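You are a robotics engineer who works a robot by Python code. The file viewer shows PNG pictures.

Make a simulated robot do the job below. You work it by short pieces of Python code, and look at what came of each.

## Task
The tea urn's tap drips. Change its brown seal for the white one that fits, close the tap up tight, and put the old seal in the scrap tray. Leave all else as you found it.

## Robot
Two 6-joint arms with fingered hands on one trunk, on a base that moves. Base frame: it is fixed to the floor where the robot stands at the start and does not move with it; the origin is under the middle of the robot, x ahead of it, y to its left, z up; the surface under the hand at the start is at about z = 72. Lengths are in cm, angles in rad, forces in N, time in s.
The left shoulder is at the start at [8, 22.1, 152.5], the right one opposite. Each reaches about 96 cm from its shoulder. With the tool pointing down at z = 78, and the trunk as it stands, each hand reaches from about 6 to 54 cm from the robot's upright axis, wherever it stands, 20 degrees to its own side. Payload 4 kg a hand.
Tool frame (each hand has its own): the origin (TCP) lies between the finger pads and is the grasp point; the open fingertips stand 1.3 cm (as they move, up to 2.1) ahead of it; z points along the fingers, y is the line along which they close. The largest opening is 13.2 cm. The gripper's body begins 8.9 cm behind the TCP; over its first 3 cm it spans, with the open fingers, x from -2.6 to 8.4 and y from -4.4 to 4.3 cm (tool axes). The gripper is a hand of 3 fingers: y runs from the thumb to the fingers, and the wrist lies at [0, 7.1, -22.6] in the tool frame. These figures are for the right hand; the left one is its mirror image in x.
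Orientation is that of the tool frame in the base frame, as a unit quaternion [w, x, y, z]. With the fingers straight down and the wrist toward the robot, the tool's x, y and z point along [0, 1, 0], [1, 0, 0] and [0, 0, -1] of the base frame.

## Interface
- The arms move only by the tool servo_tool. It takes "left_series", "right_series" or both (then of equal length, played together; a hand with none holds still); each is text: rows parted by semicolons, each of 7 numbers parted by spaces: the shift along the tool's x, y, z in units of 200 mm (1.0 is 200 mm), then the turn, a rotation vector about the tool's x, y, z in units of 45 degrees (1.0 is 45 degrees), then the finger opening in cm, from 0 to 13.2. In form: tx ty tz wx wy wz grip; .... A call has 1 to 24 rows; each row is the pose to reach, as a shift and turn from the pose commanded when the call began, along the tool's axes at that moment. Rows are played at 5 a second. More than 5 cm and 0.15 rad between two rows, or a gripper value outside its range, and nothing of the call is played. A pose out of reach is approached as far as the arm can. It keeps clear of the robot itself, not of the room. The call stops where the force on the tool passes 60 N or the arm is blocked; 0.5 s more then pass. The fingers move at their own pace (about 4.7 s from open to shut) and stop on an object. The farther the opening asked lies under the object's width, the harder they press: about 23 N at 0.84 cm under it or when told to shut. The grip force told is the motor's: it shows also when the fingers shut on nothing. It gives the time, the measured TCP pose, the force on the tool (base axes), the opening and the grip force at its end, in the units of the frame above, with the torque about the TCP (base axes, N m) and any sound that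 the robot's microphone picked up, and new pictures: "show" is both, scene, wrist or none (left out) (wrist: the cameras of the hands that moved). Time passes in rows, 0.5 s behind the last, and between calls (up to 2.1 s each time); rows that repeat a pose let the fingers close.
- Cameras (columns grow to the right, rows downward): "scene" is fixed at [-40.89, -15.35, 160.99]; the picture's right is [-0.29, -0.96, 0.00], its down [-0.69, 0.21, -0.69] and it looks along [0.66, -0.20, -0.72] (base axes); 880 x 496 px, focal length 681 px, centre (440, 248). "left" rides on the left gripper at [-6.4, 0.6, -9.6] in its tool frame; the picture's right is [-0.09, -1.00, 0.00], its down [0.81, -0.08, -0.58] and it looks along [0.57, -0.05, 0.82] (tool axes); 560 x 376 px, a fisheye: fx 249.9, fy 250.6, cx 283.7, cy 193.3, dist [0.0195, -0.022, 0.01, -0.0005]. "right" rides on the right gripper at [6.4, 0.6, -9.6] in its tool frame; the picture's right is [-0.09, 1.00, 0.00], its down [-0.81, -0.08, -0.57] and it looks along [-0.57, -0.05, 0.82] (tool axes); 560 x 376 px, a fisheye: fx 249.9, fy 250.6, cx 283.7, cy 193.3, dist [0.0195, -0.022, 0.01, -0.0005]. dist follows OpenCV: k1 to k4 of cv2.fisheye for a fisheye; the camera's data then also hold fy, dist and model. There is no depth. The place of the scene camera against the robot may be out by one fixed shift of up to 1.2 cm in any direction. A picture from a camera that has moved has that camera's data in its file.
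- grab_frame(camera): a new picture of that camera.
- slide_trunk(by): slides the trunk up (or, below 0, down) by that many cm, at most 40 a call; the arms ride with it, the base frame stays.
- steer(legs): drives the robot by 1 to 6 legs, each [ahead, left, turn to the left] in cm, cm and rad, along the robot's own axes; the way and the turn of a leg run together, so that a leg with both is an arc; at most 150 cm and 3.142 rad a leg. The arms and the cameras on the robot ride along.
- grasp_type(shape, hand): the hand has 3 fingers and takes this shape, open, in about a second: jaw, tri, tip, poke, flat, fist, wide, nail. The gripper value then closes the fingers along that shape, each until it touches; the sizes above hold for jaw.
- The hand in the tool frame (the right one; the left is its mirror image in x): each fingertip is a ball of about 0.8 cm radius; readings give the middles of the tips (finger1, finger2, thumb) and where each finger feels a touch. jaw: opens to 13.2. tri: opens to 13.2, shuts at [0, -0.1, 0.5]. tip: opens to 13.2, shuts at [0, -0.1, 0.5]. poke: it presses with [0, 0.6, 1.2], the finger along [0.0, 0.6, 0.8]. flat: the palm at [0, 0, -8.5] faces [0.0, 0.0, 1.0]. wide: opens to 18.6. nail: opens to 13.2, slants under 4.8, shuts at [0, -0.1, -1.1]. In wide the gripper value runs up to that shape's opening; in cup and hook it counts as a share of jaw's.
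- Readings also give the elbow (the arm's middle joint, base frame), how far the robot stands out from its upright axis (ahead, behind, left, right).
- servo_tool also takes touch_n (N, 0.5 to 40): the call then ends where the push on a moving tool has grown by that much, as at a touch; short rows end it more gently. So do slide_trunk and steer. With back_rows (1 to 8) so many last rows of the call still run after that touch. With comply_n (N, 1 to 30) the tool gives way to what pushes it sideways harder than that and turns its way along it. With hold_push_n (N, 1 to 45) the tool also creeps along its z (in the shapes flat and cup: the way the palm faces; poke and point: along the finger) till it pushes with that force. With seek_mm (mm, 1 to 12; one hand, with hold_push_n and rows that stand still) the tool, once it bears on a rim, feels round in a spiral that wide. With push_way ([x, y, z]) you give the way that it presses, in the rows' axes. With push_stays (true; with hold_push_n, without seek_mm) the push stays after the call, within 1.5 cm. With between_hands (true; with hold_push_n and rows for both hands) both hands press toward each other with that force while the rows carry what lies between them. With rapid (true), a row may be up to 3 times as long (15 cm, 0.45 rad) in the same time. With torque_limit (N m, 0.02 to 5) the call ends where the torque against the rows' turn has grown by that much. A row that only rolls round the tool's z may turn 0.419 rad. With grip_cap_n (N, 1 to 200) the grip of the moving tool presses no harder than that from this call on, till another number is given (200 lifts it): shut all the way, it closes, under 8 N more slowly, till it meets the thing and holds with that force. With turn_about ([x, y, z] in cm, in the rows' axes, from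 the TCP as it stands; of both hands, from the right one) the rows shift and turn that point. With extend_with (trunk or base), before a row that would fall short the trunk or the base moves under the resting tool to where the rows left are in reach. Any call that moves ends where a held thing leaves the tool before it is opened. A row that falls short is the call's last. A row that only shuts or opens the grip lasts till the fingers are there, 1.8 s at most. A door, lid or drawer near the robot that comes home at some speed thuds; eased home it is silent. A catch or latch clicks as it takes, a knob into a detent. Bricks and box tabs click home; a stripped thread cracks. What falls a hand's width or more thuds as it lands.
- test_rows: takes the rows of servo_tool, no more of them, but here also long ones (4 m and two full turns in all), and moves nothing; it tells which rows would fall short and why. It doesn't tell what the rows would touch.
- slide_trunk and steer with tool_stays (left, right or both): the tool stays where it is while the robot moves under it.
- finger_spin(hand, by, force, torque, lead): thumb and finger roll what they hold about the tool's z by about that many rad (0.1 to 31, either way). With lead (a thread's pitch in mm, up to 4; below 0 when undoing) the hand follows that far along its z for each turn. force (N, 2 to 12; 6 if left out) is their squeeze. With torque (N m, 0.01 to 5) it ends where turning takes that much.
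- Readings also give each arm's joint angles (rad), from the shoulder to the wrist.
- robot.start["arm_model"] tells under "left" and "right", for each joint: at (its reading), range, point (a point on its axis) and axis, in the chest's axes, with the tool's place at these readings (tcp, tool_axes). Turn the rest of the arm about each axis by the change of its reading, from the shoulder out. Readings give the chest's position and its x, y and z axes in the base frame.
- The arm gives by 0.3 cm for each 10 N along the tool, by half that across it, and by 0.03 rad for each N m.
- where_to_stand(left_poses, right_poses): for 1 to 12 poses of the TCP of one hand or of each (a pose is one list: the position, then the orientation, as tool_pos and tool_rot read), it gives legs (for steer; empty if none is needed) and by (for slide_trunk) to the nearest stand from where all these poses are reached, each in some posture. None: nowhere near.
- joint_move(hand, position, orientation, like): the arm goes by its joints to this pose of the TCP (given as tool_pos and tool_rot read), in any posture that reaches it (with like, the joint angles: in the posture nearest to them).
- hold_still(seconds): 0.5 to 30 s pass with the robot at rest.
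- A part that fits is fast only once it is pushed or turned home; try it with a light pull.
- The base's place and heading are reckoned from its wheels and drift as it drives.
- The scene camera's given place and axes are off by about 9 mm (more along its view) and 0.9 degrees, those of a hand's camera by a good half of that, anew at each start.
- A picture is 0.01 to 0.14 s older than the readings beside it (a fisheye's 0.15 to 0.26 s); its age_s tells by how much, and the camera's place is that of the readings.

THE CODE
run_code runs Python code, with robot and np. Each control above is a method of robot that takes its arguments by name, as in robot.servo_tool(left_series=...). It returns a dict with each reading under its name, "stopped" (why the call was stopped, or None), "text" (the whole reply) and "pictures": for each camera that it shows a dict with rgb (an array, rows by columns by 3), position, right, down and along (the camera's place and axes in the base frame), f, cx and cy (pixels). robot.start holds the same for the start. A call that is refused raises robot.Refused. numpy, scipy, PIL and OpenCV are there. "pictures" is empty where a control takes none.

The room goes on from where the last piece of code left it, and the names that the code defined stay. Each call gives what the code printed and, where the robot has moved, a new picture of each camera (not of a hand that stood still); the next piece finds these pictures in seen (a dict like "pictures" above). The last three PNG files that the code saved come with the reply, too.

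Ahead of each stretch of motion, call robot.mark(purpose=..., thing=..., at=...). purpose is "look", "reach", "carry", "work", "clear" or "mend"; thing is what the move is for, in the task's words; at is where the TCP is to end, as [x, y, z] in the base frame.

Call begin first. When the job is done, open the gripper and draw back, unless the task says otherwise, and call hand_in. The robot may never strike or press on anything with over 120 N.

Request:
begin()

```text
The code runs in /workdir/runs/start0.
clock: 0.0
left_tool_pos: [52.0, 21.91, 82.39]
left_tool_rot: [-0.001, 0.707, 0.708, -0.001]
left_wrist_force: [0.5, 0.5, -0.2]
left_moment: [0.01, 0.01, -0.01]
left_gripper_width: 13.19
left_grip_force: 0.0
left_shape: jaw
left_fingertips: [[-1.2, 7.31, 0.48], [1.17, 7.41, 0.46], [0.04, -7.4, 0.36]]
left_joint angles: [-0.005, 0.456, 0.0, 0.759, 0.003, -1.911, 0.005]
left_elbow: [27.92, 21.65, 120.48]
right_tool_pos: [48.12, -21.37, 82.37]
right_tool_rot: [-0.001, 0.707, 0.707, 0.0]
right_wrist_force: [-0.9, 0.5, 0.1]
right_moment: [-0.02, -0.01, -0.01]
right_gripper_width: 13.18
right_grip_force: 0.1
right_shape: jaw
right_fingertips: [[1.22, 7.38, 0.43], [-1.21, 7.44, 0.49], [0.08, -7.52, 0.36]]
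right_joint angles: [-0.014, 0.307, 0.0, 0.991, 0.009, -1.995, 0.014]
right_elbow: [23.02, -21.79, 117.96]
trunk travel left (down, up): [-77.8, 6.2]
robot x, y, heading: [0.02, -0.09, -0.001]
stands out: [64.5, 29.0, 29.3, 29.3]
chest position: [0.47, 0.02, 152.55]
chest axes: [[1.0, 0.0, -0.003], [0.0, 1.0, 0.0], [0.003, 0.0, 1.0]]
at 0 s; pictures: scene, right, left
```

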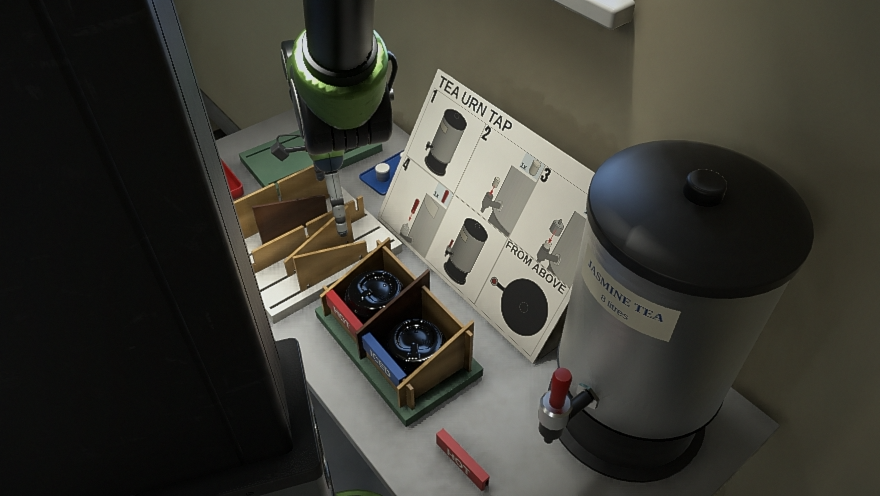

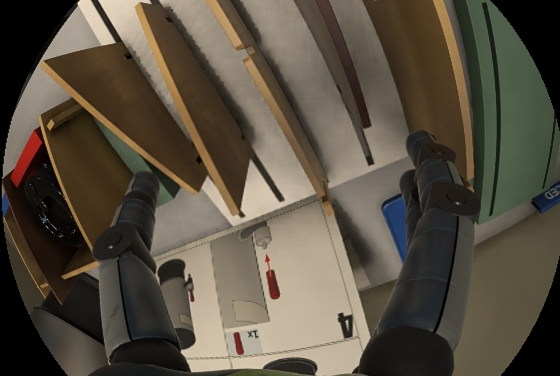

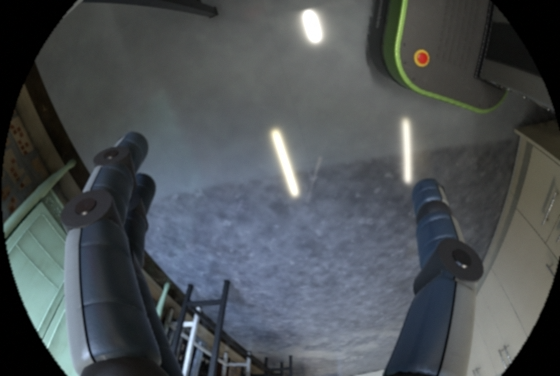

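```python
import numpy as np, cv2, os
from PIL import Image
print(os.getcwd())
st=robot.start
print(st.keys())
for k,p in st['pictures'].items():
    print(k,{a:(b if a!='rgb' else b.shape) for a,b in p.items()})
print(st['arm_model'])
def crop(p,box,s,name,gamma=1.0):
    im=p['rgb'] if isinstance(p,dict) else p
    x0,y0,x1,y1=box
    c=im[y0:y1,x0:x1]
    c=cv2.resize(c,None,fx=s,fy=s,interpolation=cv2.INTER_CUBIC)
    if gamma!=1: c=(255*(c/255.)**gamma).astype(np.uint8)
    Image.fromarray(c).save(name)
sc=st['pictures']['scene']
crop(sc,(360,50,620,380),4,'a.png',0.8)
crop(sc,(500,330,680,480),6,'b.png',0.6)
crop(sc,(190,90,450,330),4,'c.png',0.7)
```

```text
/workdir/runs/start0
dict_keys(['stopped', 'text', 'clock', 'left_tool_pos', 'left_tool_rot', 'left_wrist_force', 'left_moment', 'left_gripper_width', 'left_grip_force', 'left_shape', 'left_fingertips', 'left_joint angles', 'left_elbow', 'right_tool_pos', 'right_tool_rot', 'right_wrist_force', 'right_moment', 'right_gripper_width', 'right_grip_force', 'right_shape', 'right_fingertips', 'right_joint angles', 'right_elbow', 'trunk travel left (down, up)', 'robot x, y, heading', 'stands out', 'chest position', 'chest axes', 'pictures', 'arm_model'])
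scene {'position': array([-40.89, -15.35, 160.99]), 'right': array([-0.2936, -0.9559,  0.    ]), 'down': array([-0.6922,  0.2126, -0.6897]), 'along': array([ 0.6593, -0.2025, -0.7241]), 'f': 681.4, 'cx': 440.0, 'cy': 248.0, 'age_s': 0.109, 'rgb': (496, 880, 3)}
right {'position': array([ 48.61, -15.07,  91.95]), 'right': array([ 9.958e-01, -9.190e-02,  2.000e-04]), 'down': array([-0.0754, -0.8154,  0.574 ]), 'along': array([-0.0526, -0.5716, -0.8188]), 'f': 249.9, 'cx': 283.7, 'cy': 193.3, 'fy': 250.6, 'dist': array([ 0.0195, -0.022 ,  0.01  , -0.0005]), 'model': 'fisheye', 'age_s': 0.178, 'rgb': (376, 560, 3)}
left {'position': array([52.52, 15.52, 91.97]), 'right': array([-9.957e-01, -9.280e-02,  2.000e-04]), 'down': array([-0.0758,  0.8141,  0.5758]), 'along': array([-0.0536,  0.5732, -0.8176]), 'f': 249.9, 'cx': 283.7, 'cy': 193.3, 'fy': 250.6, 'dist': array([ 0.0195, -0.022 ,  0.01  , -0.0005]), 'model': 'fisheye', 'age_s': 0.211, 'rgb': (376, 560, 3)}
{'left': {'at': [-0.00489, 0.45605, 0.0, 0.75869, 0.00332, -1.91114, 0.00489], 'range': [[-1.8675, 1.8675], [-1.15192, 2.16421], [0.0, 0.0], [0.03491, 2.56563], [-2.86234, 2.86234], [-2.00713, 2.00713], [-3.00197, 3.00197]], 'point': [[7.51, 22.08, 10.4], [7.54, 22.08, 0.04], [12.52, 22.06, -10.05], [27.55, 21.98, -31.9], [36.51, 21.94, -39.24], [58.33, 21.83, -47.28], [53.86, 21.83, -52.67]], 'axis': [[-0.003, 0.0, 1.0], [-0.0049, -1.0, 0.0], [0.0, 0.0, 0.0], [-0.0049, -1.0, 0.0], [-0.9383, 0.0046, 0.3457], [-0.0038, -1.0, 0.003], [0.6391, -0.0001, 0.7691]], 'slides': [False, False, False, False, False, False, False], 'tcp': [51.37, 21.84, -69.88], 'tool_axes': [[0.0, 1.0, 0.0001], [1.0, 0.0, 0.0048], [0.0048, 0.0001, -1.0]]}, 'right': {'at': [-0.01309, 0.30665, 0.0, 0.99187, 0.00942, -1.99421, 0.01379], 'range': [[-1.8675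, 1.8675], [-1.15192, 2.16421], [0.0, 0.0], [0.03491, 2.56563], [-2.86234, 2.86234], [-2.00713, 2.00713], [-3.00197, 3.00197]], 'point': [[7.51, -22.08, 10.4], [7.54, -22.08, 0.04], [10.97, -22.04, -10.68], [22.58, -21.89, -34.52], [32.12, -21.76, -41.09], [54.53, -21.47, -47.28], [50.06, -21.47, -52.67]], 'axis': [[0.003, 0.0, -1.0], [0.0131, -0.9999, 0.0], [0.0, 0.0, 0.0], [0.0131, -0.9999, 0.0], [0.9639, 0.0126, -0.2661], [0.0106, -0.9999, -0.009], [-0.6387, 0.0001, -0.7694]], 'slides': [False, False, False, False, False, False, False], 'tcp': [47.58, -21.46, -69.88], 'tool_axes': [[-0.0001, 1.0, 0.0002], [1.0, 0.0001, 0.0053], [0.0053, 0.0002, -1.0]]}}
at 0 s; pictures: a.png, b.png, c.png
```

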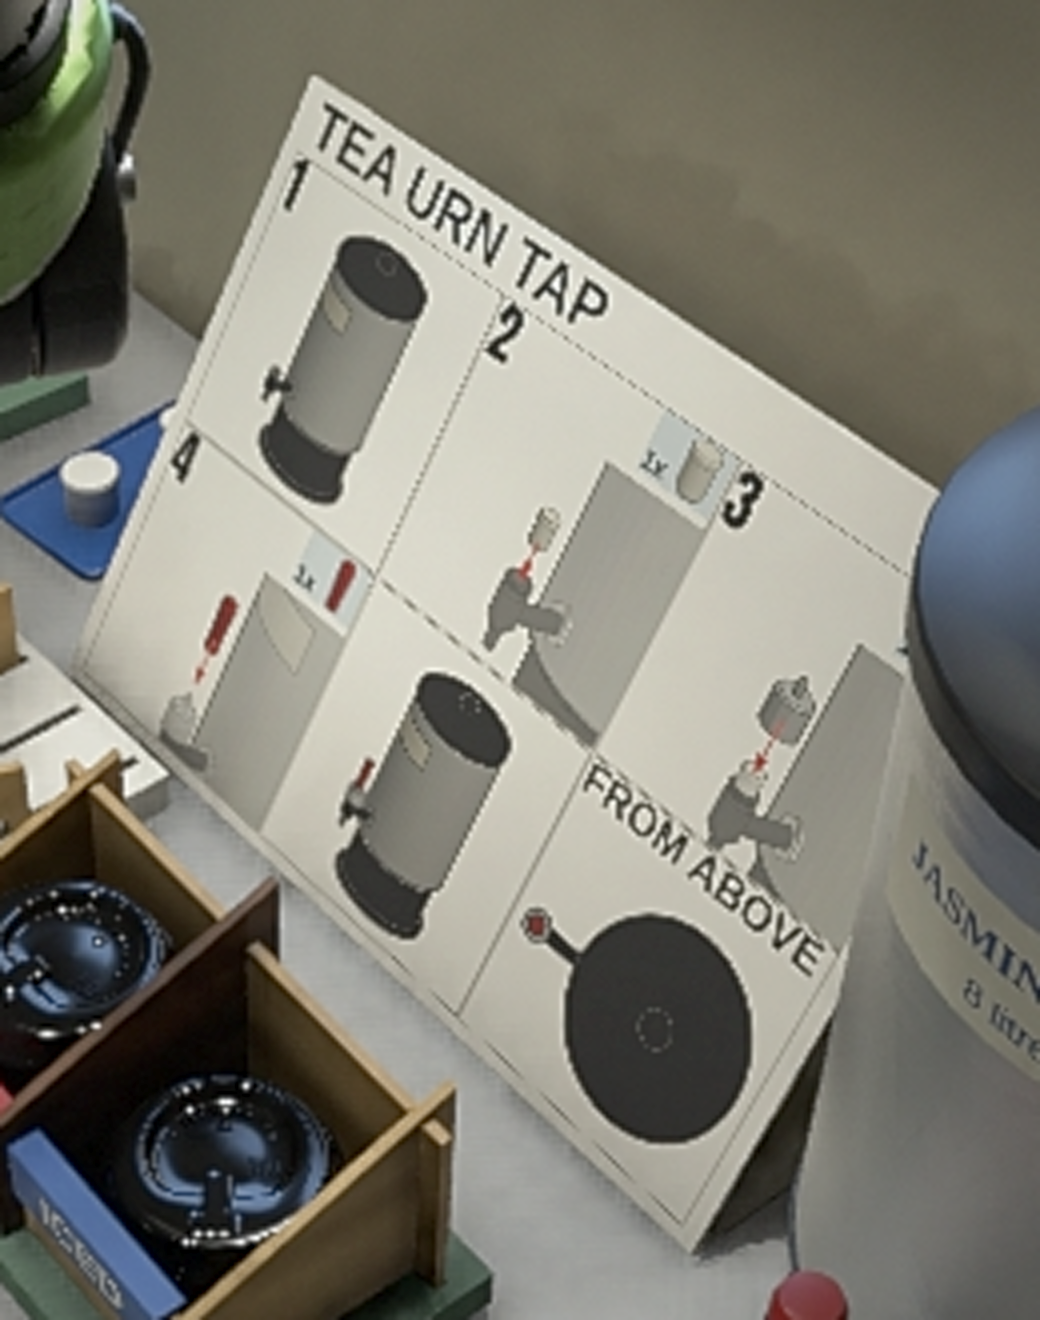

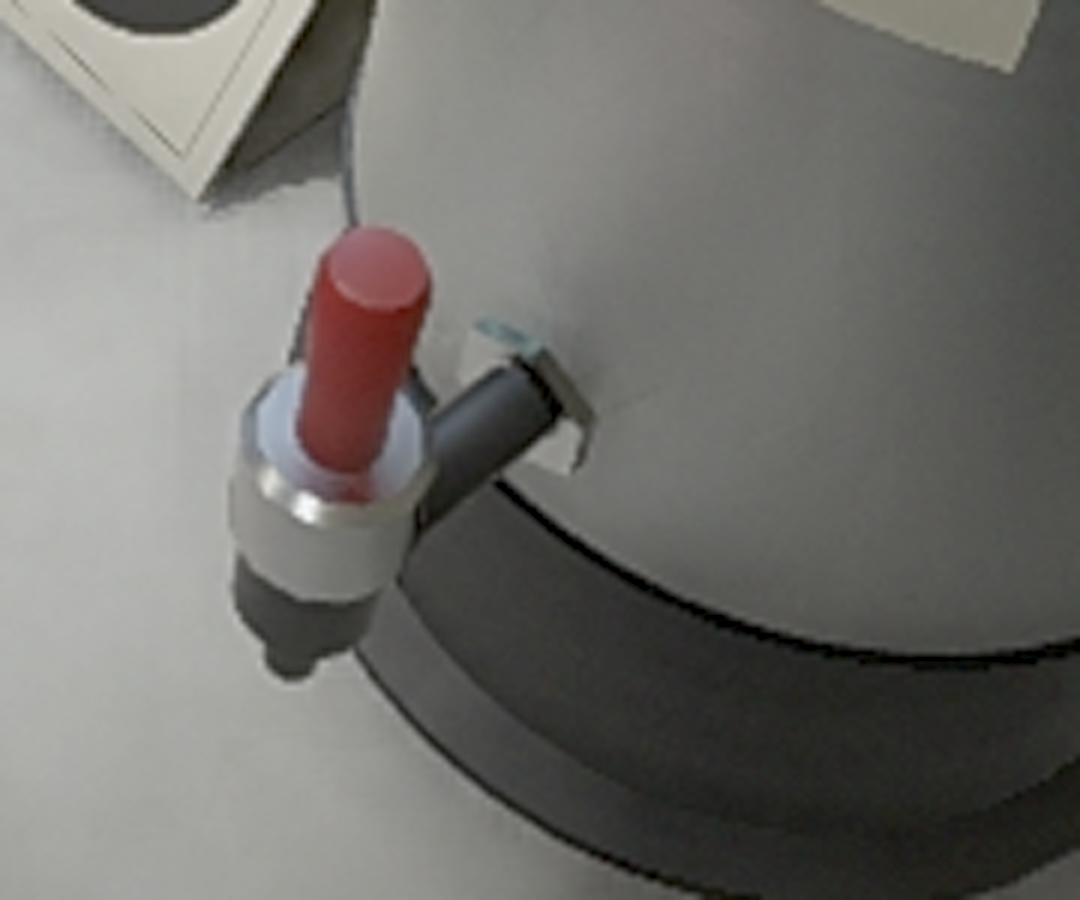

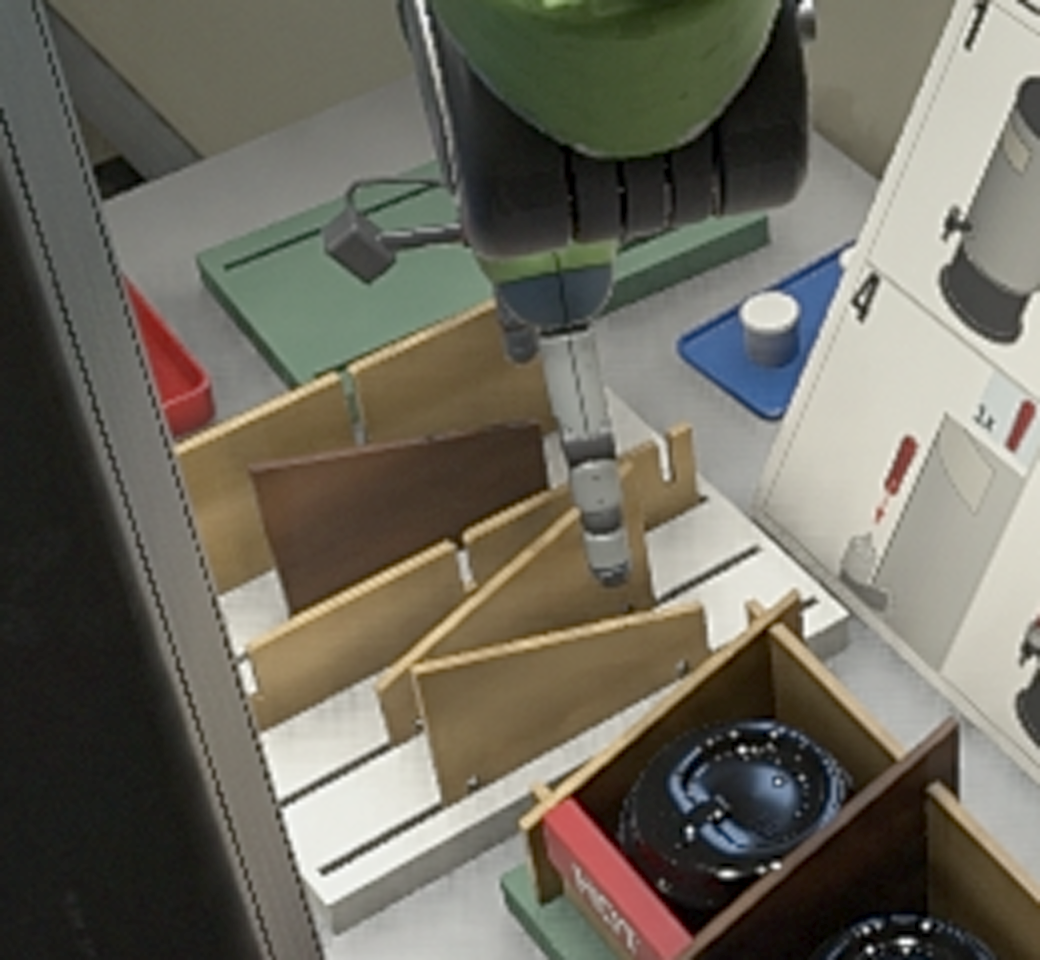

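```python
from scipy.spatial.transform import Rotation as Rot
np.set_printoptions(precision=2,suppress=True,linewidth=150)
def ray(p,u,v):
    if p.get('model')=='fisheye':
        K=np.array([[p['f'],0,p['cx']],[0,p['fy'],p['cy']],[0,0,1]],float)
        x=(u-p['cx'])/p['f'];y=(v-p['cy'])/p['fy'];td=np.hypot(x,y);k=p['dist'];t=td
        for i in range(20):
            f=t*(1+k[0]*t**2+k[1]*t**4+k[2]*t**6+k[3]*t**8)-td
            t-=f/(1+3*k[0]*t**2+5*k[1]*t**4+7*k[2]*t**6+9*k[3]*t**8)
        s=np.sin(t)/max(td,1e-9)
        d=x*s*p['right']+y*s*p['down']+np.cos(t)*p['along']
    else:
        d=(u-p['cx'])/p['f']*p['right']+(v-p['cy'])/p['f']*p['down']+p['along']
    return np.array(p['position'],float),d/np.linalg.norm(d)
def onz(p,u,v,z):
    o,d=ray(p,u,v);return o+d*(z-o[2])/d[2]
def proj(p,X):
    d=np.array(X,float)-p['position'];x,y,z=d@p['right'],d@p['down'],d@p['along']
    if p.get('model')=='fisheye':
        r=np.hypot(x,y);t=np.arctan2(r,z);k=p['dist'];td=t*(1+k[0]*t**2+k[1]*t**4+k[2]*t**6+k[3]*t**8)
        return np.array([p['cx']+p['f']*td*x/r,p['cy']+p['fy']*td*y/r]).T
    return np.array([p['cx']+p['f']*x/z,p['cy']+p['f']*y/z]).T
def tri(obs):
    A=np.zeros((3,3));b=np.zeros(3);R=[]
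    for p,u,v in obs:
        o,d=ray(p,u,v);M=np.eye(3)-np.outer(d,d);A+=M;b+=M@o;R.append((o,M))
    X=np.linalg.solve(A,b);return X,[float(np.linalg.norm(M@(X-o))) for o,M in R]
for n,(u,v,z) in dict(tabcornerR=(778,424,72),tabfront1=(310,388,72),tabfront2=(396,495,72),tabback=(730,389,72),tableft=(216,141,72),tableft2=(290,110,72),tabside=(720,490,72),
  urnbase_front=(598,473,72),urnbaseL=(560,440,72),urnbaseR=(700,450,72),urnbaseB=(632,483,72),cardL=(379,218,72),cardR=(533,363,72),seal=(382,178,72.3),sealtop=(382,168,74.5),trayc1=(359,177,72.5),trayc2=(383,195,72.5),red=(240,188,74),hot1=(440,435,73),hot2=(486,484,73),
  green1=(405,425,72),green2=(483,376,72),green3=(316,318,72),white1=(273,323,72),white2=(402,252,72)).items():
    print(n,onz(sc,u,v,z))
for z in range(80,100,2): print(z,onz(sc,563,375,z),onz(sc,557,401,z),onz(sc,548,441,z))
for z in range(100,120,2): print(z,onz(sc,707,181,z),onz(sc,438,69,z-10))
r0=st['pictures']['right'];l0=st['pictures']['left']
crop(r0,(0,0,560,376),2.5,'a.png',0.7)
crop(sc,(0,0,880,496),2,'b.png',0.5)
crop(l0,(0,0,560,376),2,'c.png',0.7)
```

```text
tabcornerR [ -7.86 -76.67  72.  ]
tabfront1 [ 18.01 -12.93  72.  ]
tabfront2 [ -1.85 -21.17  72.  ]
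tabback [ -0.74 -73.39  72.  ]
tableft [84.04 -4.03 72.  ]
tableft2 [ 90.69 -20.7   72.  ]
tabside [-14.   -63.08  72.  ]
urnbase_front [ -6.98 -48.44  72.  ]
urnbaseL [ -0.92 -45.48  72.  ]
urnbaseR [ -8.11 -63.67  72.  ]
urnbaseB [ -9.64 -52.22  72.  ]
cardL [ 50.96 -31.55  72.  ]
cardR [ 12.3 -46.8  72. ]
seal [ 61.67 -34.76  72.3 ]
sealtop [ 62.07 -35.    74.5 ]
trayc1 [ 63.08 -30.41  72.5 ]
trayc2 [ 56.48 -33.71  72.5 ]
red [64.86 -7.57 74.  ]
hot1 [  4.32 -29.24  73.  ]
hot2 [ -4.36 -33.02  73.  ]
green1 [  7.84 -25.02  72.  ]
green2 [ 12.35 -38.58  72.  ]
green3 [ 30.94 -16.1   72.  ]
white1 [31.98 -9.21 72.  ]
white2 [ 41.19 -33.43  72.  ]
80 [  4.45 -47.21  80.  ] [  0.89 -44.73  80.  ] [ -4.18 -41.23  80.  ]
82 [  3.33 -46.42  82.  ] [ -0.14 -44.01  82.  ] [ -5.09 -40.59  82.  ]
84 [  2.21 -45.64  84.  ] [ -1.17 -43.28  84.  ] [ -6.   -39.95  84.  ]
86 [  1.09 -44.85  86.  ] [ -2.2  -42.56  86.  ] [ -6.9  -39.31  86.  ]
88 [ -0.03 -44.06  88.  ] [ -3.23 -41.83  88.  ] [ -7.81 -38.67  88.  ]
90 [ -1.15 -43.28  90.  ] [ -4.27 -41.11  90.  ] [ -8.72 -38.03  90.  ]
92 [ -2.27 -42.49  92.  ] [ -5.3  -40.38  92.  ] [ -9.62 -37.39  92.  ]
94 [ -3.39 -41.7   94.  ] [ -6.33 -39.65  94.  ] [-10.53 -36.76  94.  ]
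96 [ -4.51 -40.92  96.  ] [ -7.36 -38.93  96.  ] [-11.44 -36.12  96.  ]
98 [ -5.63 -40.13  98.  ] [ -8.39 -38.2   98.  ] [-12.34 -35.48  98.  ]
100 [ 16.01 -70.92 100.  ] [ 69.21 -48.76  90.  ]
102 [ 14.15 -69.1  102.  ] [ 66.1  -47.82  92.  ]
104 [ 12.28 -67.28 104.  ] [ 63.   -46.88  94.  ]
106 [ 10.42 -65.45 106.  ] [ 59.9  -45.94  96.  ]
108 [  8.55 -63.63 108.  ] [ 56.8 -45.   98. ]
110 [  6.68 -61.81 110.  ] [ 53.7  -44.06 100.  ]
112 [  4.82 -59.99 112.  ] [ 50.6  -43.12 102.  ]
114 [  2.95 -58.16 114.  ] [ 47.49 -42.17 104.  ]
116 [  1.09 -56.34 116.  ] [ 44.39 -41.23 106.  ]
118 [ -0.78 -54.52 118.  ] [ 41.29 -40.29 108.  ]
at 0 s; pictures: a.png, b.png, c.png
```

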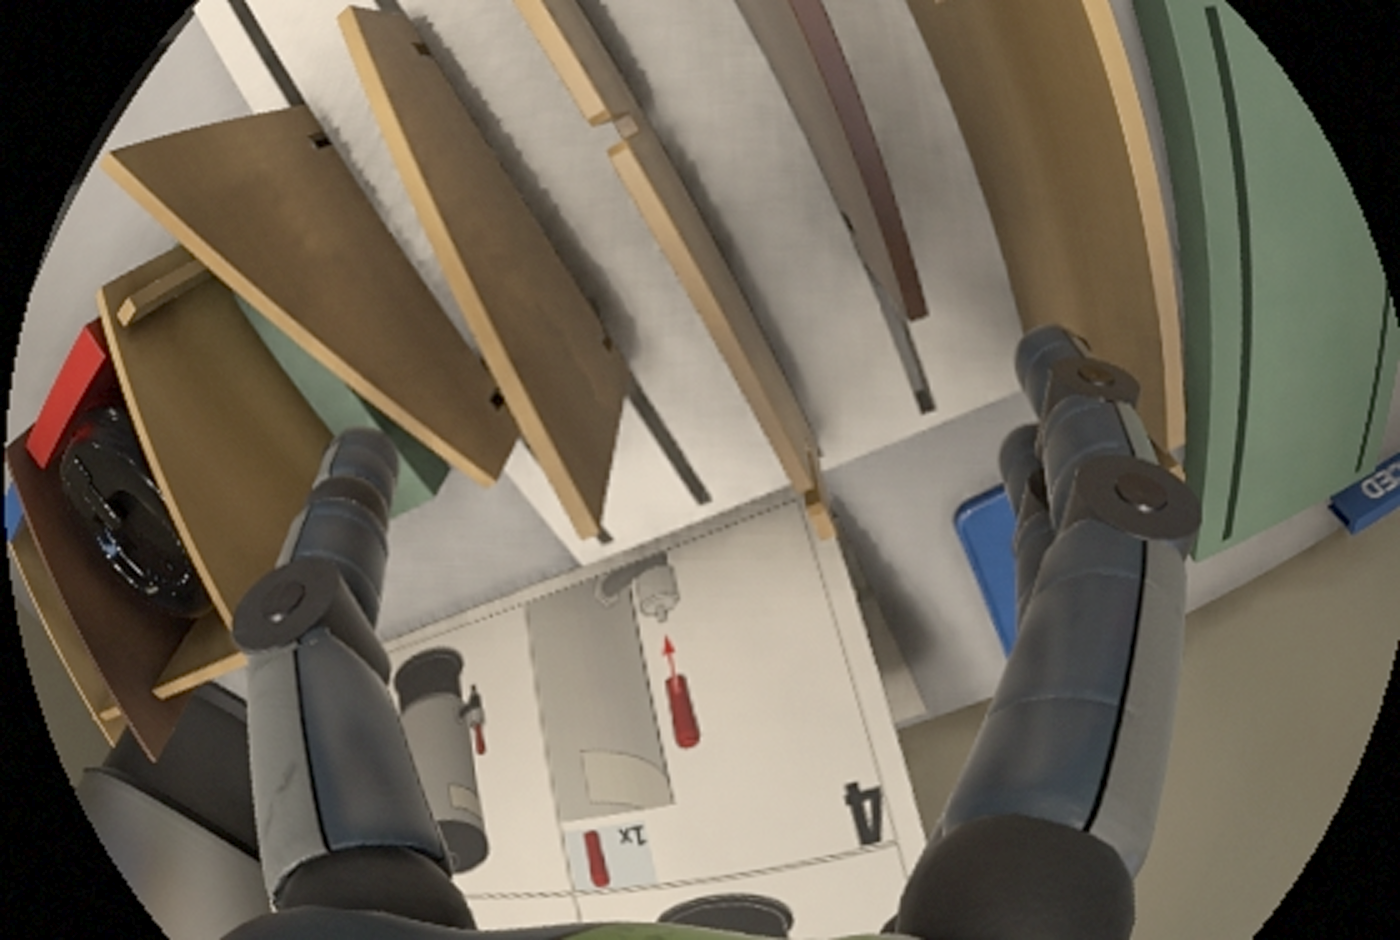

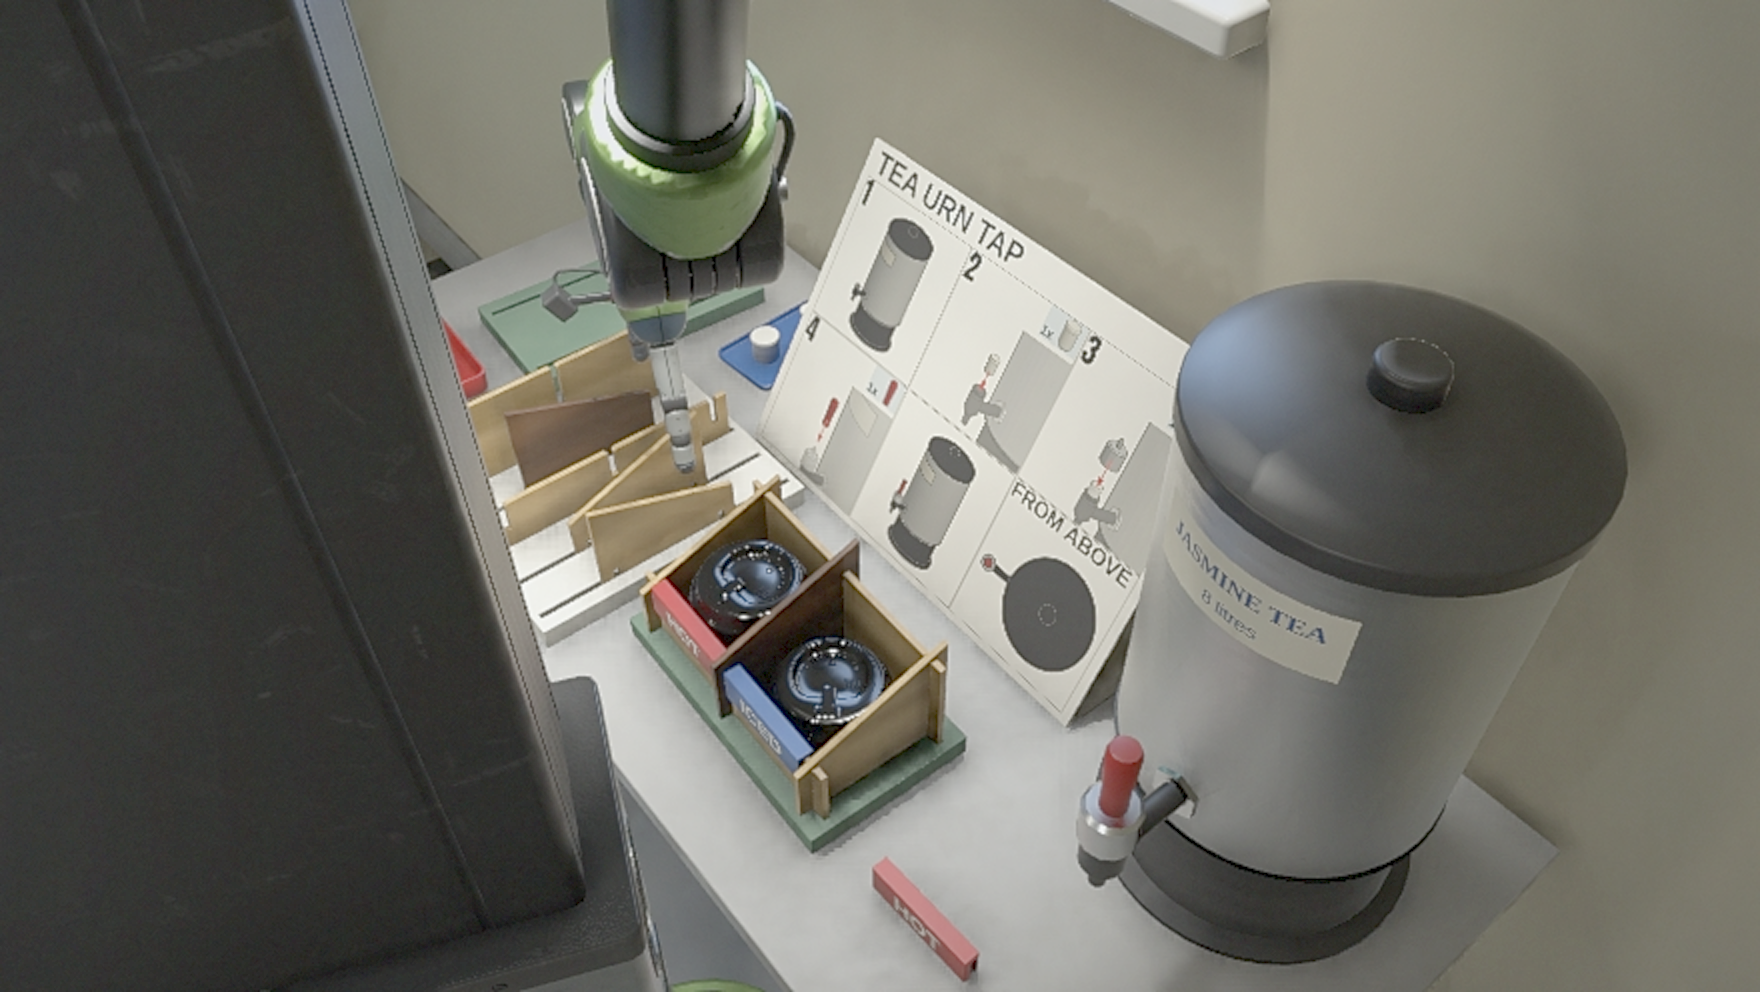

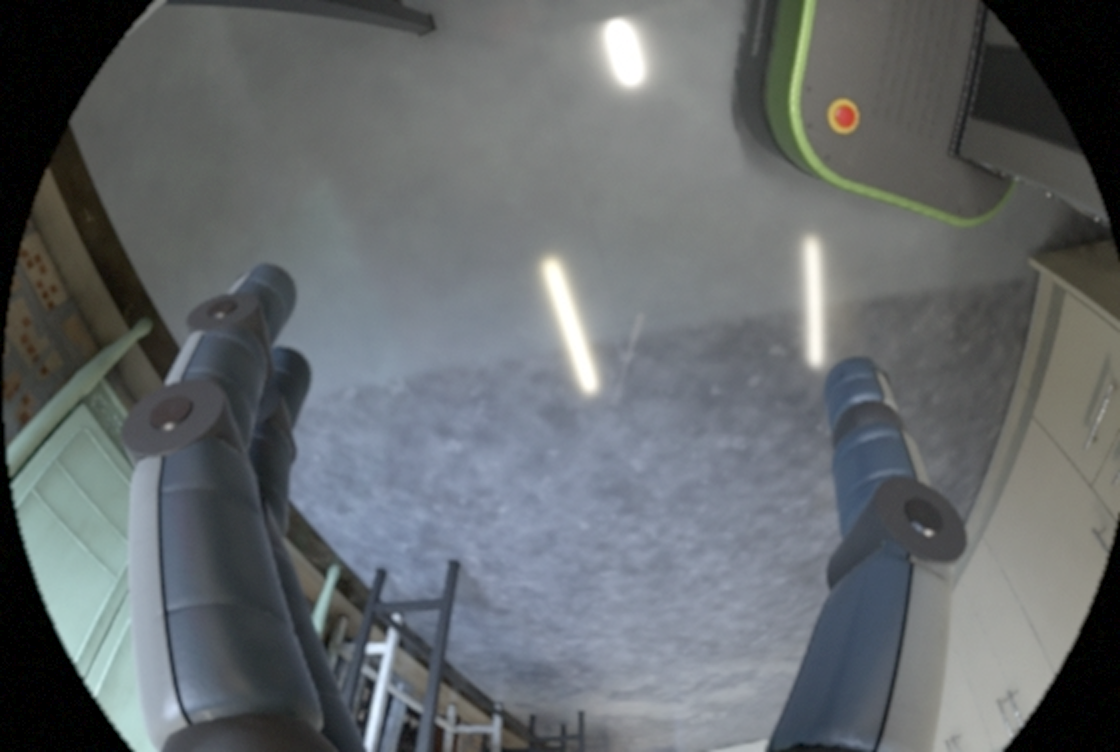

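```python
AM=st['arm_model']
def fk(hand,q):
    m=AM[hand];R=np.eye(3);t=np.zeros(3);pts=[];axs=[]
    for i in range(7):
        p=np.array(m['point'][i]);a=np.array(m['axis'][i],float)
        pts.append(R@p+t);axs.append(R@a)
        if np.linalg.norm(a)<.5: continue
        Ri=Rot.from_rotvec(a/np.linalg.norm(a)*(q[i]-m['at'][i])).as_matrix()
        t=R@(p-Ri@p)+t;R=R@Ri
    return R@np.array(m['tcp'])+t,R@np.array(m['tool_axes']).T,np.array(pts),np.array(axs)
def q2R(q): return Rot.from_quat([q[1],q[2],q[3],q[0]]).as_matrix()
def R2q(R):
    x=Rot.from_matrix(R).as_quat();return [x[3],x[0],x[1],x[2]]
C=np.array(st['chest position']);CA=np.array(st['chest axes']).T
p,R,pts,axs=fk('right',st['right_joint angles'])
print(CA@p+C, pts@CA.T+C)
s=4;box=(240,0,440,260)
im=cv2.resize(sc['rgb'][box[1]:box[3],box[0]:box[2]],None,fx=s,fy=s,interpolation=cv2.INTER_CUBIC)
im=(255*(im/255.)**.55).astype(np.uint8)
Rt=q2R(st['right_tool_rot']);T=np.array(st['right_tool_pos'])
for X in list(pts@CA.T+C)+[T,r0['position']]+[T+Rt@np.array(f) for f in st['right_fingertips']]+[T+Rt@np.array([0,0,-8.9])]:
    u=(proj(sc,X)-box[:2]+.5)*s
    print(X,proj(sc,X),(X-sc['position'])@sc['along'])
    cv2.circle(im,(int(u[0]),int(u[1])),5,(255,0,0),2)
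Image.fromarray(im).save('a.png')
# common points
for n,a,b in [('panel1 top near',(190+414/4,90+668/4),(105/2.5,157/2.5)),('panel1 top far',(190+700/4,90+605/4),(490/2.5,484/2.5)),('notch',(190+460/4,90+540/4),(610/2.5,135/2.5)),('panel3 end',(190+688/4,90+424/4),(828/2.5,537/2.5)),('slot2 end',(190+758/4,90+549/4),(705/2.5,500/2.5)),('slot1 end',(190+815/4,90+601/4),(606/2.5,541/2.5)),('tray corner',(190+680/4,90+346/4),(957/2.5,508/2.5)),('four',(190+865/4,90+295/4),(865/2.5,812/2.5)),('handle',(190+902/4,90+463/4),(683/2.5,710/2.5))]:
    print(n,*tri([(sc,a[0]-.5,a[1]-.5),(r0,b[0]-.5,b[1]-.5)]))
```

```text
[ 47.82 -21.42  82.53] [[  8.01 -22.06 162.93]
 [  8.01 -22.06 152.57]
 [ 11.41 -22.02 141.84]
 [ 22.96 -21.86 117.97]
 [ 32.48 -21.72 111.36]
 [ 54.86 -21.41 105.1 ]
 [ 50.37 -21.41  99.72]]
[  8.01 -22.06 162.93] [ 271.89 -526.86] 32.196414133000005
[  8.01 -22.06 152.57] [ 303.66 -257.78] 39.6974434573109
[ 11.41 -22.02 141.84] [316.84 -86.69] 49.70029467857915
[ 22.96 -21.86 117.97] [325.53 102.64] 74.56534356795008
[ 32.48 -21.72 111.36] [316.98 105.42] 85.59330278750407
[ 54.86 -21.41 105.1 ] [294.9   59.39] 104.83009457344502
[ 50.37 -21.41  99.72] [304.72 104.94] 105.75808475241908
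[ 48.12 -21.37  82.37] [321.14 197.44] 116.832085
[ 48.61 -15.07  91.95] [273.97 158.71] 108.942514
[ 55.5  -20.15  81.93] [307.31 174.05] 121.76781090118327
[ 55.56 -22.58  81.87] [320.77 171.54] 122.34536475295363
[ 40.6  -21.29  82.02] [329.09 228.52] 112.11040839621826
[ 48.13 -21.38  91.27] [314.27 156.54] 110.39845656659155
panel1 top near [ 36.28 -13.66  82.02] [1.0166357990390713, 1.0166357990390675]
panel1 top far [ 40.83 -26.17  76.57] [0.897724132281307, 0.8977241322813104]
notch [ 46.49 -16.63  78.43] [1.0517432835268787, 1.0517432835268765]
panel3 end [ 51.49 -28.43  77.25] [0.6769612140223659, 0.6769612140223619]
slot2 end [ 47.37 -30.22  72.57] [0.8019497830585772, 0.8019497830585657]
slot1 end [ 43.11 -31.81  72.81] [0.8379584604219906, 0.8379584604219773]
tray corner [ 56.57 -28.9   76.73] [1.408868919195164, 1.4088689191951387]
four [ 52.53 -37.55  82.15] [0.30926957480567174, 0.3092695748056919]
handle [ 45.82 -37.04  77.48] [0.6691704423168774, 0.6691704423168636]
at 0 s; pictures: a.png
```

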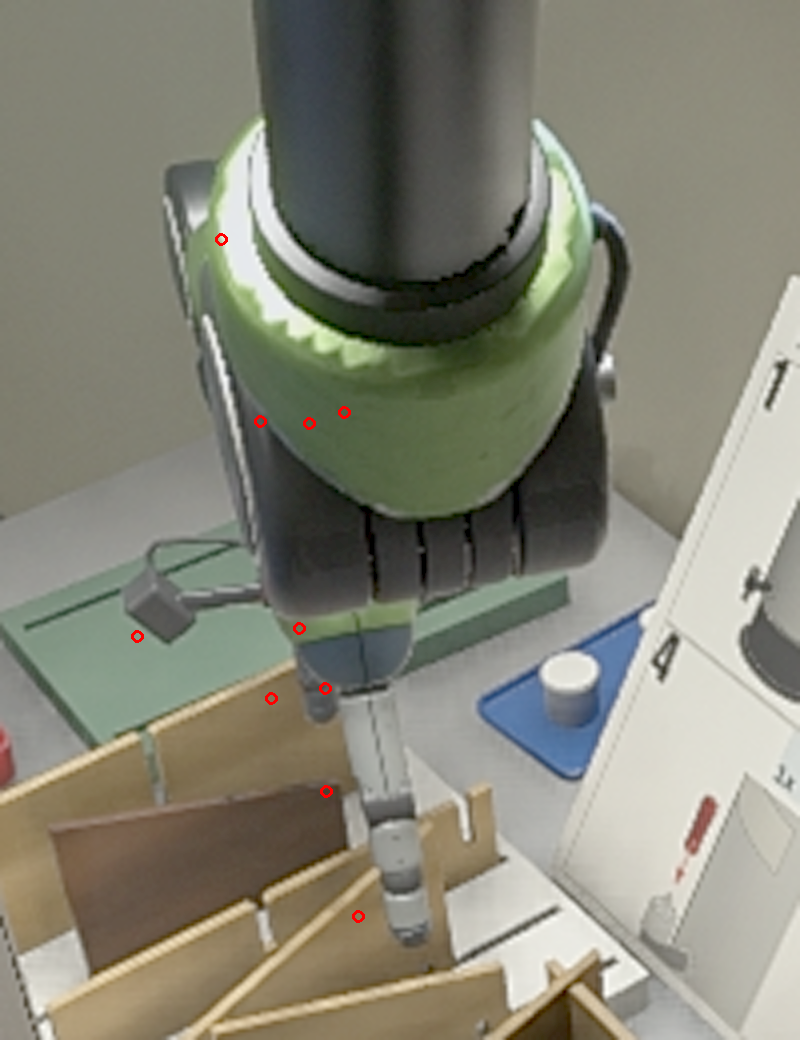

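```python
from scipy.optimize import least_squares
def adj(p,x):
    R=Rot.from_rotvec(x[3:6]).as_matrix();q=dict(p)
    q['position']=p['position']+x[:3]
    for k in('right','down','along'): q[k]=R@p[k]
    return q
pairs=[((190+414/4,90+668/4),(105/2.5,157/2.5)),((190+700/4,90+605/4),(490/2.5,484/2.5)),((190+460/4,90+540/4),(610/2.5,135/2.5)),((190+688/4,90+424/4),(828/2.5,537/2.5)),((190+758/4,90+549/4),(705/2.5,500/2.5)),((190+815/4,90+601/4),(606/2.5,541/2.5)),((190+865/4,90+295/4),(865/2.5,812/2.5)),((190+902/4,90+463/4),(683/2.5,710/2.5))]
def res(x):
    s2=adj(sc,x[:6]);r2=adj(r0,x[6:12]);r=list(x[:3]/.9)+list(x[3:6]/.012)+list(x[6:9]/.35)+list(x[9:12]/.006)
    r+=list((proj(s2,[40.6,-21.29,82.02])-[341.7,231.3])/1.)+list((proj(s2,[55.5,-20.15,81.93])-[319.5,175.5])/1.)
    r+=[(proj(s2,[18,-21.9,128])[0]-339)/2.5]
    for a,b in pairs:
        o1,d1=ray(s2,a[0]-.5,a[1]-.5);o2,d2=ray(r2,b[0]-.5,b[1]-.5);n=np.cross(d1,d2);r.append((o1-o2)@n/np.linalg.norm(n)/.2)
    return np.array(r)
f=least_squares(res,np.zeros(12));print(f.x[:3],f.x[3:6]*57.3,f.x[6:9],f.x[9:]*57.3,f.fun)
XS=f.x[:6];S=adj(sc,XS);r2=adj(r0,f.x[6:])
for a,b in pairs: print(tri([(S,a[0]-.5,a[1]-.5),(r2,b[0]-.5,b[1]-.5)])[0])
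print('green corner',tri([(S,190+768/4-.5,90+215/4-.5),(r2,1195/2.5,558/2.5)]), tri([(S,190+680/4-.5,90+346/4-.5),(r2,957/2.5,508/2.5)]))
print('white corner top/bottom',onz(S,190+330/4-.5,90+905/4-.5,72),[onz(S,190+335/4-.5,90+935/4-.5,z) for z in(69,70,71)])
for z in (0,20,25,30): print('base',z,[onz(l0,u/2,v/2,z)[:2] for u,v in [(805,5),(790,110),(815,170),(960,222),(1010,190)]])
for z in (25,30): print('col',z,[onz(l0,u/2,v/2,z)[:2] for u,v in [(980,5),(952,155),(1015,178)]])
print('foot',onz(l0,430/2,30/2,0),onz(l0,170/2,3/2,0),'cab',onz(l0,1035/2,275/2,0),onz(l0,950/2,580/2,0))
crop(sc,(520,120,840,496),3,'a.png',0.5)
```

```text
[0.71 0.69 0.01] [ 0.58 -0.12  0.3 ] [ 0.33 -0.1   0.44] [-0.16 -0.06  0.1 ] [ 0.78  0.77  0.01  0.84 -0.18  0.44  0.95 -0.28  1.25 -0.48 -0.18  0.3   0.06 -1.   -0.09  0.21 -0.24  0.07  0.09  0.11 -0.12  0.23 -0.02 -0.33
 -0.78]
[ 36.65 -12.78  82.49]
[ 41.43 -24.89  77.64]
[ 46.87 -15.69  79.12]
[ 51.25 -26.62  79.08]
[ 47.54 -28.61  74.16]
[ 43.56 -30.26  74.15]
[ 52.37 -35.34  83.45]
[ 46.15 -35.14  78.77]
green corner (array([ 71.71, -34.77,  74.04]), [0.17849595423799716, 0.17849595423801426]) (array([ 55.69, -26.92,  79.02]), [0.7885427053789752, 0.7885427053789988])
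white corner top/bottom [34.58 -7.25 72.  ] [array([35.43, -7.  , 69.  ]), array([34.61, -7.08, 70.  ]), array([33.78, -7.16, 71.  ])]
base 0 [array([11.96, -6.69]), array([11.42, 14.31]), array([ 3.48, 24.59]), array([-38.58,  26.01]), array([-52.52,  13.8 ])]
base 20 [array([20.78, -1.86]), array([20.36, 14.57]), array([14.14, 22.62]), array([-18.77,  23.73]), array([-29.68,  14.18])]
base 25 [array([22.98, -0.65]), array([22.59, 14.64]), array([16.81, 22.13]), array([-13.82,  23.16]), array([-23.97,  14.27])]
base 30 [array([25.19,  0.56]), array([24.83, 14.7 ]), array([19.48, 21.63]), array([-8.87, 22.59]), array([-18.26,  14.36])]
col 25 [array([ -7.24, -13.08]), array([-7.58, 12.99]), array([-24.37,  11.83])]
col 30 [array([ -2.78, -10.95]), array([-3.09, 13.18]), array([-18.63,  12.11])]
foot [77.02  7.58  0.  ] [135.69  -7.15  -0.  ] cab [-75.36  31.89   0.  ] [-143.11  173.85    0.  ]
at 0 s; pictures: a.png
```

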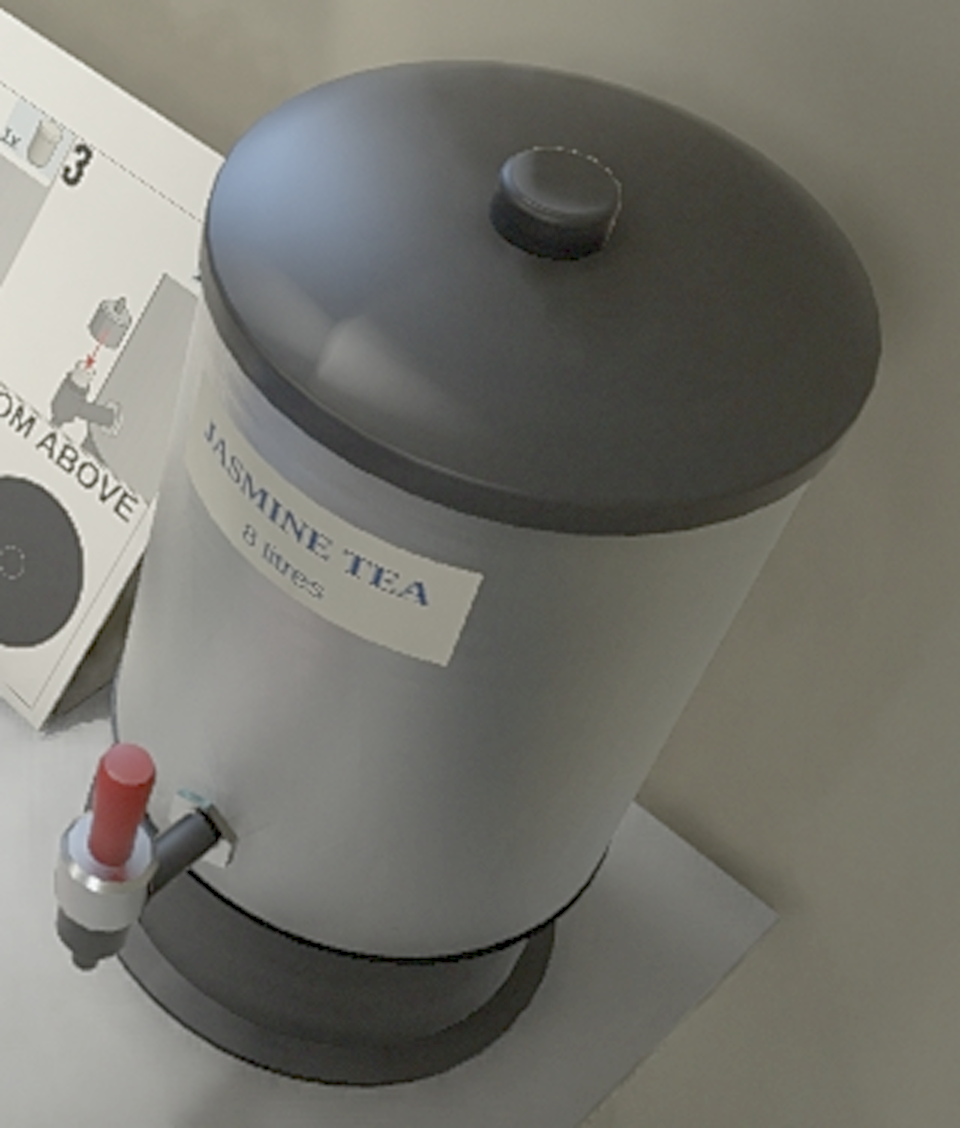

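```python
def cp(u,v,box,s): return (box[0]+u/s-.5,box[1]+v/s-.5)
B=(520,120)
base=[(125,965),(170,1020),(250,1065),(360,1086),(460,1060),(530,1000)]
bod=[(112,700),(190,872),(280,930),(400,960),(500,942),(570,902),(606,850)]
lid=[(203,285),(250,380),(350,460),(480,517),(620,536),(740,516),(810,482)]
def res(x):
    c=x[:2];r=[]
    for P,z,rad in((base,72,x[2]),(bod,x[3],x[4]),(lid,x[5],x[6])):
        for u,v in P: r.append(np.linalg.norm(onz(S,*cp(u,v,B,3),z)[:2]-c)-rad)
    r+=list(onz(S,*cp(561,182,B,3),x[7])[:2]-c)
    return r
f=least_squares(res,[0,-54,9,82,10,112,11,118]);print(f.x,np.std(f.fun));U=f.x
# pipe root on the wall
b=(500,330)
o,d=ray(S,*cp(532,392,b,6))
for t in np.arange(70,100,.02):
    X=o+d*t
    if np.linalg.norm(X[:2]-U[:2])<U[4]+.3: break
print('root',X);dirn=(X[:2]-U[:2])/np.linalg.norm(X[:2]-U[:2]);print(np.degrees(np.arctan2(dirn[1],dirn[0])))
for nm,uv in dict(htop=(379,268),btop=(340,430),bbot=(318,535),spout=(289,660)).items():
    o,d=ray(S,*cp(*uv,b,6))
    t,s_=np.linalg.solve(np.array([d[:2],-dirn]).T,U[:2]-o[:2]);X=o+d*t
    print(nm,X,s_,(X-o)@S['along'])
for n,(u,v,z) in dict(tabcornerR=(778,424,72),tabfront1=(310,388,72),tabfront2=(396,495,72),tabback=(730,389,72),tableft=(216,141,72),tableft2=(290,110,72),tabback2=(400,127,72),tabside=(720,490,72),
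  cardL=(379,218,72),cardR=(533,363,72),seal=(382.5,176,72.3),seal2top=(406,154,75.5),trayc1=(359,177,72.5),trayc2=(383,195,72.5),red=(240,188,74),hot1=(440,435,73),hot2=(486,484,73),
  green1=(405,425,72),green2=(483,376,72),green3=(316,318,72),white1=(273,323,72),white2=(402,252,72),cardtop=(438,69,99)).items():
    X=onz(S,u,v,z);th=np.radians(-67.5);print(n,X,'ahead,left',np.array([X[0]*np.cos(th)+X[1]*np.sin(th),-X[0]*np.sin(th)+X[1]*np.cos(th)]))
fr=[robot.grab_frame(camera='scene')['pictures']['scene'] for i in range(6)]
avg=np.mean([p['rgb'] for p in fr],0).astype(np.uint8)
crop(avg,(350,135,420,205),14,'a.png',0.7)
crop(avg,(470,140,580,280),9,'b.png',1.3)
crop(avg,(525,355,610,450),11,'c.png',.7)
```

```text
[  1.82 -54.55  11.09  83.64  10.98 111.5   11.29 116.15] 0.08530656302158872
root [ -2.59 -44.17  87.87]
113.03359702115067
htop [ -5.11 -38.25  98.82] 17.715626537666463 72.79493976635075
btop [ -5.16 -38.13  93.48] 17.844153713487202 76.6119544794512
bbot [ -5.15 -38.15  89.58] 17.823693389610202 79.44756487606996
spout [ -5.18 -38.08  84.66] 17.89705352044087 82.97798141082758
tabcornerR [ -6.85 -74.54  72.  ] ahead,left [ 66.25 -34.85]
tabfront1 [ 19.   -11.02  72.  ] ahead,left [17.45 13.34]
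tabfront2 [ -0.91 -19.37  72.  ] ahead,left [17.55 -8.26]
tabback [  0.24 -71.27  72.  ] ahead,left [ 65.93 -27.05]
tableft [85.43 -1.72 72.  ] ahead,left [34.28 78.27]
tableft2 [ 91.97 -18.42  72.  ] ahead,left [52.21 77.92]
tabback2 [ 78.38 -40.36  72.  ] ahead,left [67.29 56.97]
tabside [-12.98 -61.13  72.  ] ahead,left [ 51.51 -35.39]
cardL [ 51.99 -29.48  72.  ] ahead,left [47.13 36.75]
cardR [ 13.25 -44.86  72.  ] ahead,left [46.52 -4.93]
seal [ 63.27 -32.87  72.3 ] ahead,left [54.58 45.87]
seal2top [ 64.69 -38.26  75.5 ] ahead,left [60.1  45.12]
trayc1 [ 64.15 -28.29  72.5 ] ahead,left [50.68 48.44]
trayc2 [ 57.5  -31.61  72.5 ] ahead,left [51.21 41.03]
red [66.09 -5.4  74.  ] ahead,left [30.28 59.  ]
hot1 [  5.27 -27.41  73.  ] ahead,left [27.34 -5.62]
hot2 [ -3.42 -31.23  73.  ] ahead,left [ 27.54 -15.11]
green1 [  8.79 -23.17  72.  ] ahead,left [24.77 -0.75]
green2 [ 13.3  -36.68  72.  ] ahead,left [38.98 -1.75]
green3 [ 31.96 -14.13  72.  ] ahead,left [25.28 24.12]
white1 [33.03 -7.21 72.  ] ahead,left [19.3  27.75]
white2 [ 42.18 -31.4   72.  ] ahead,left [45.15 26.95]
cardtop [ 56.12 -42.66  99.  ] ahead,left [60.89 35.52]
at 0 s; pictures: a.png, b.png, c.png
```

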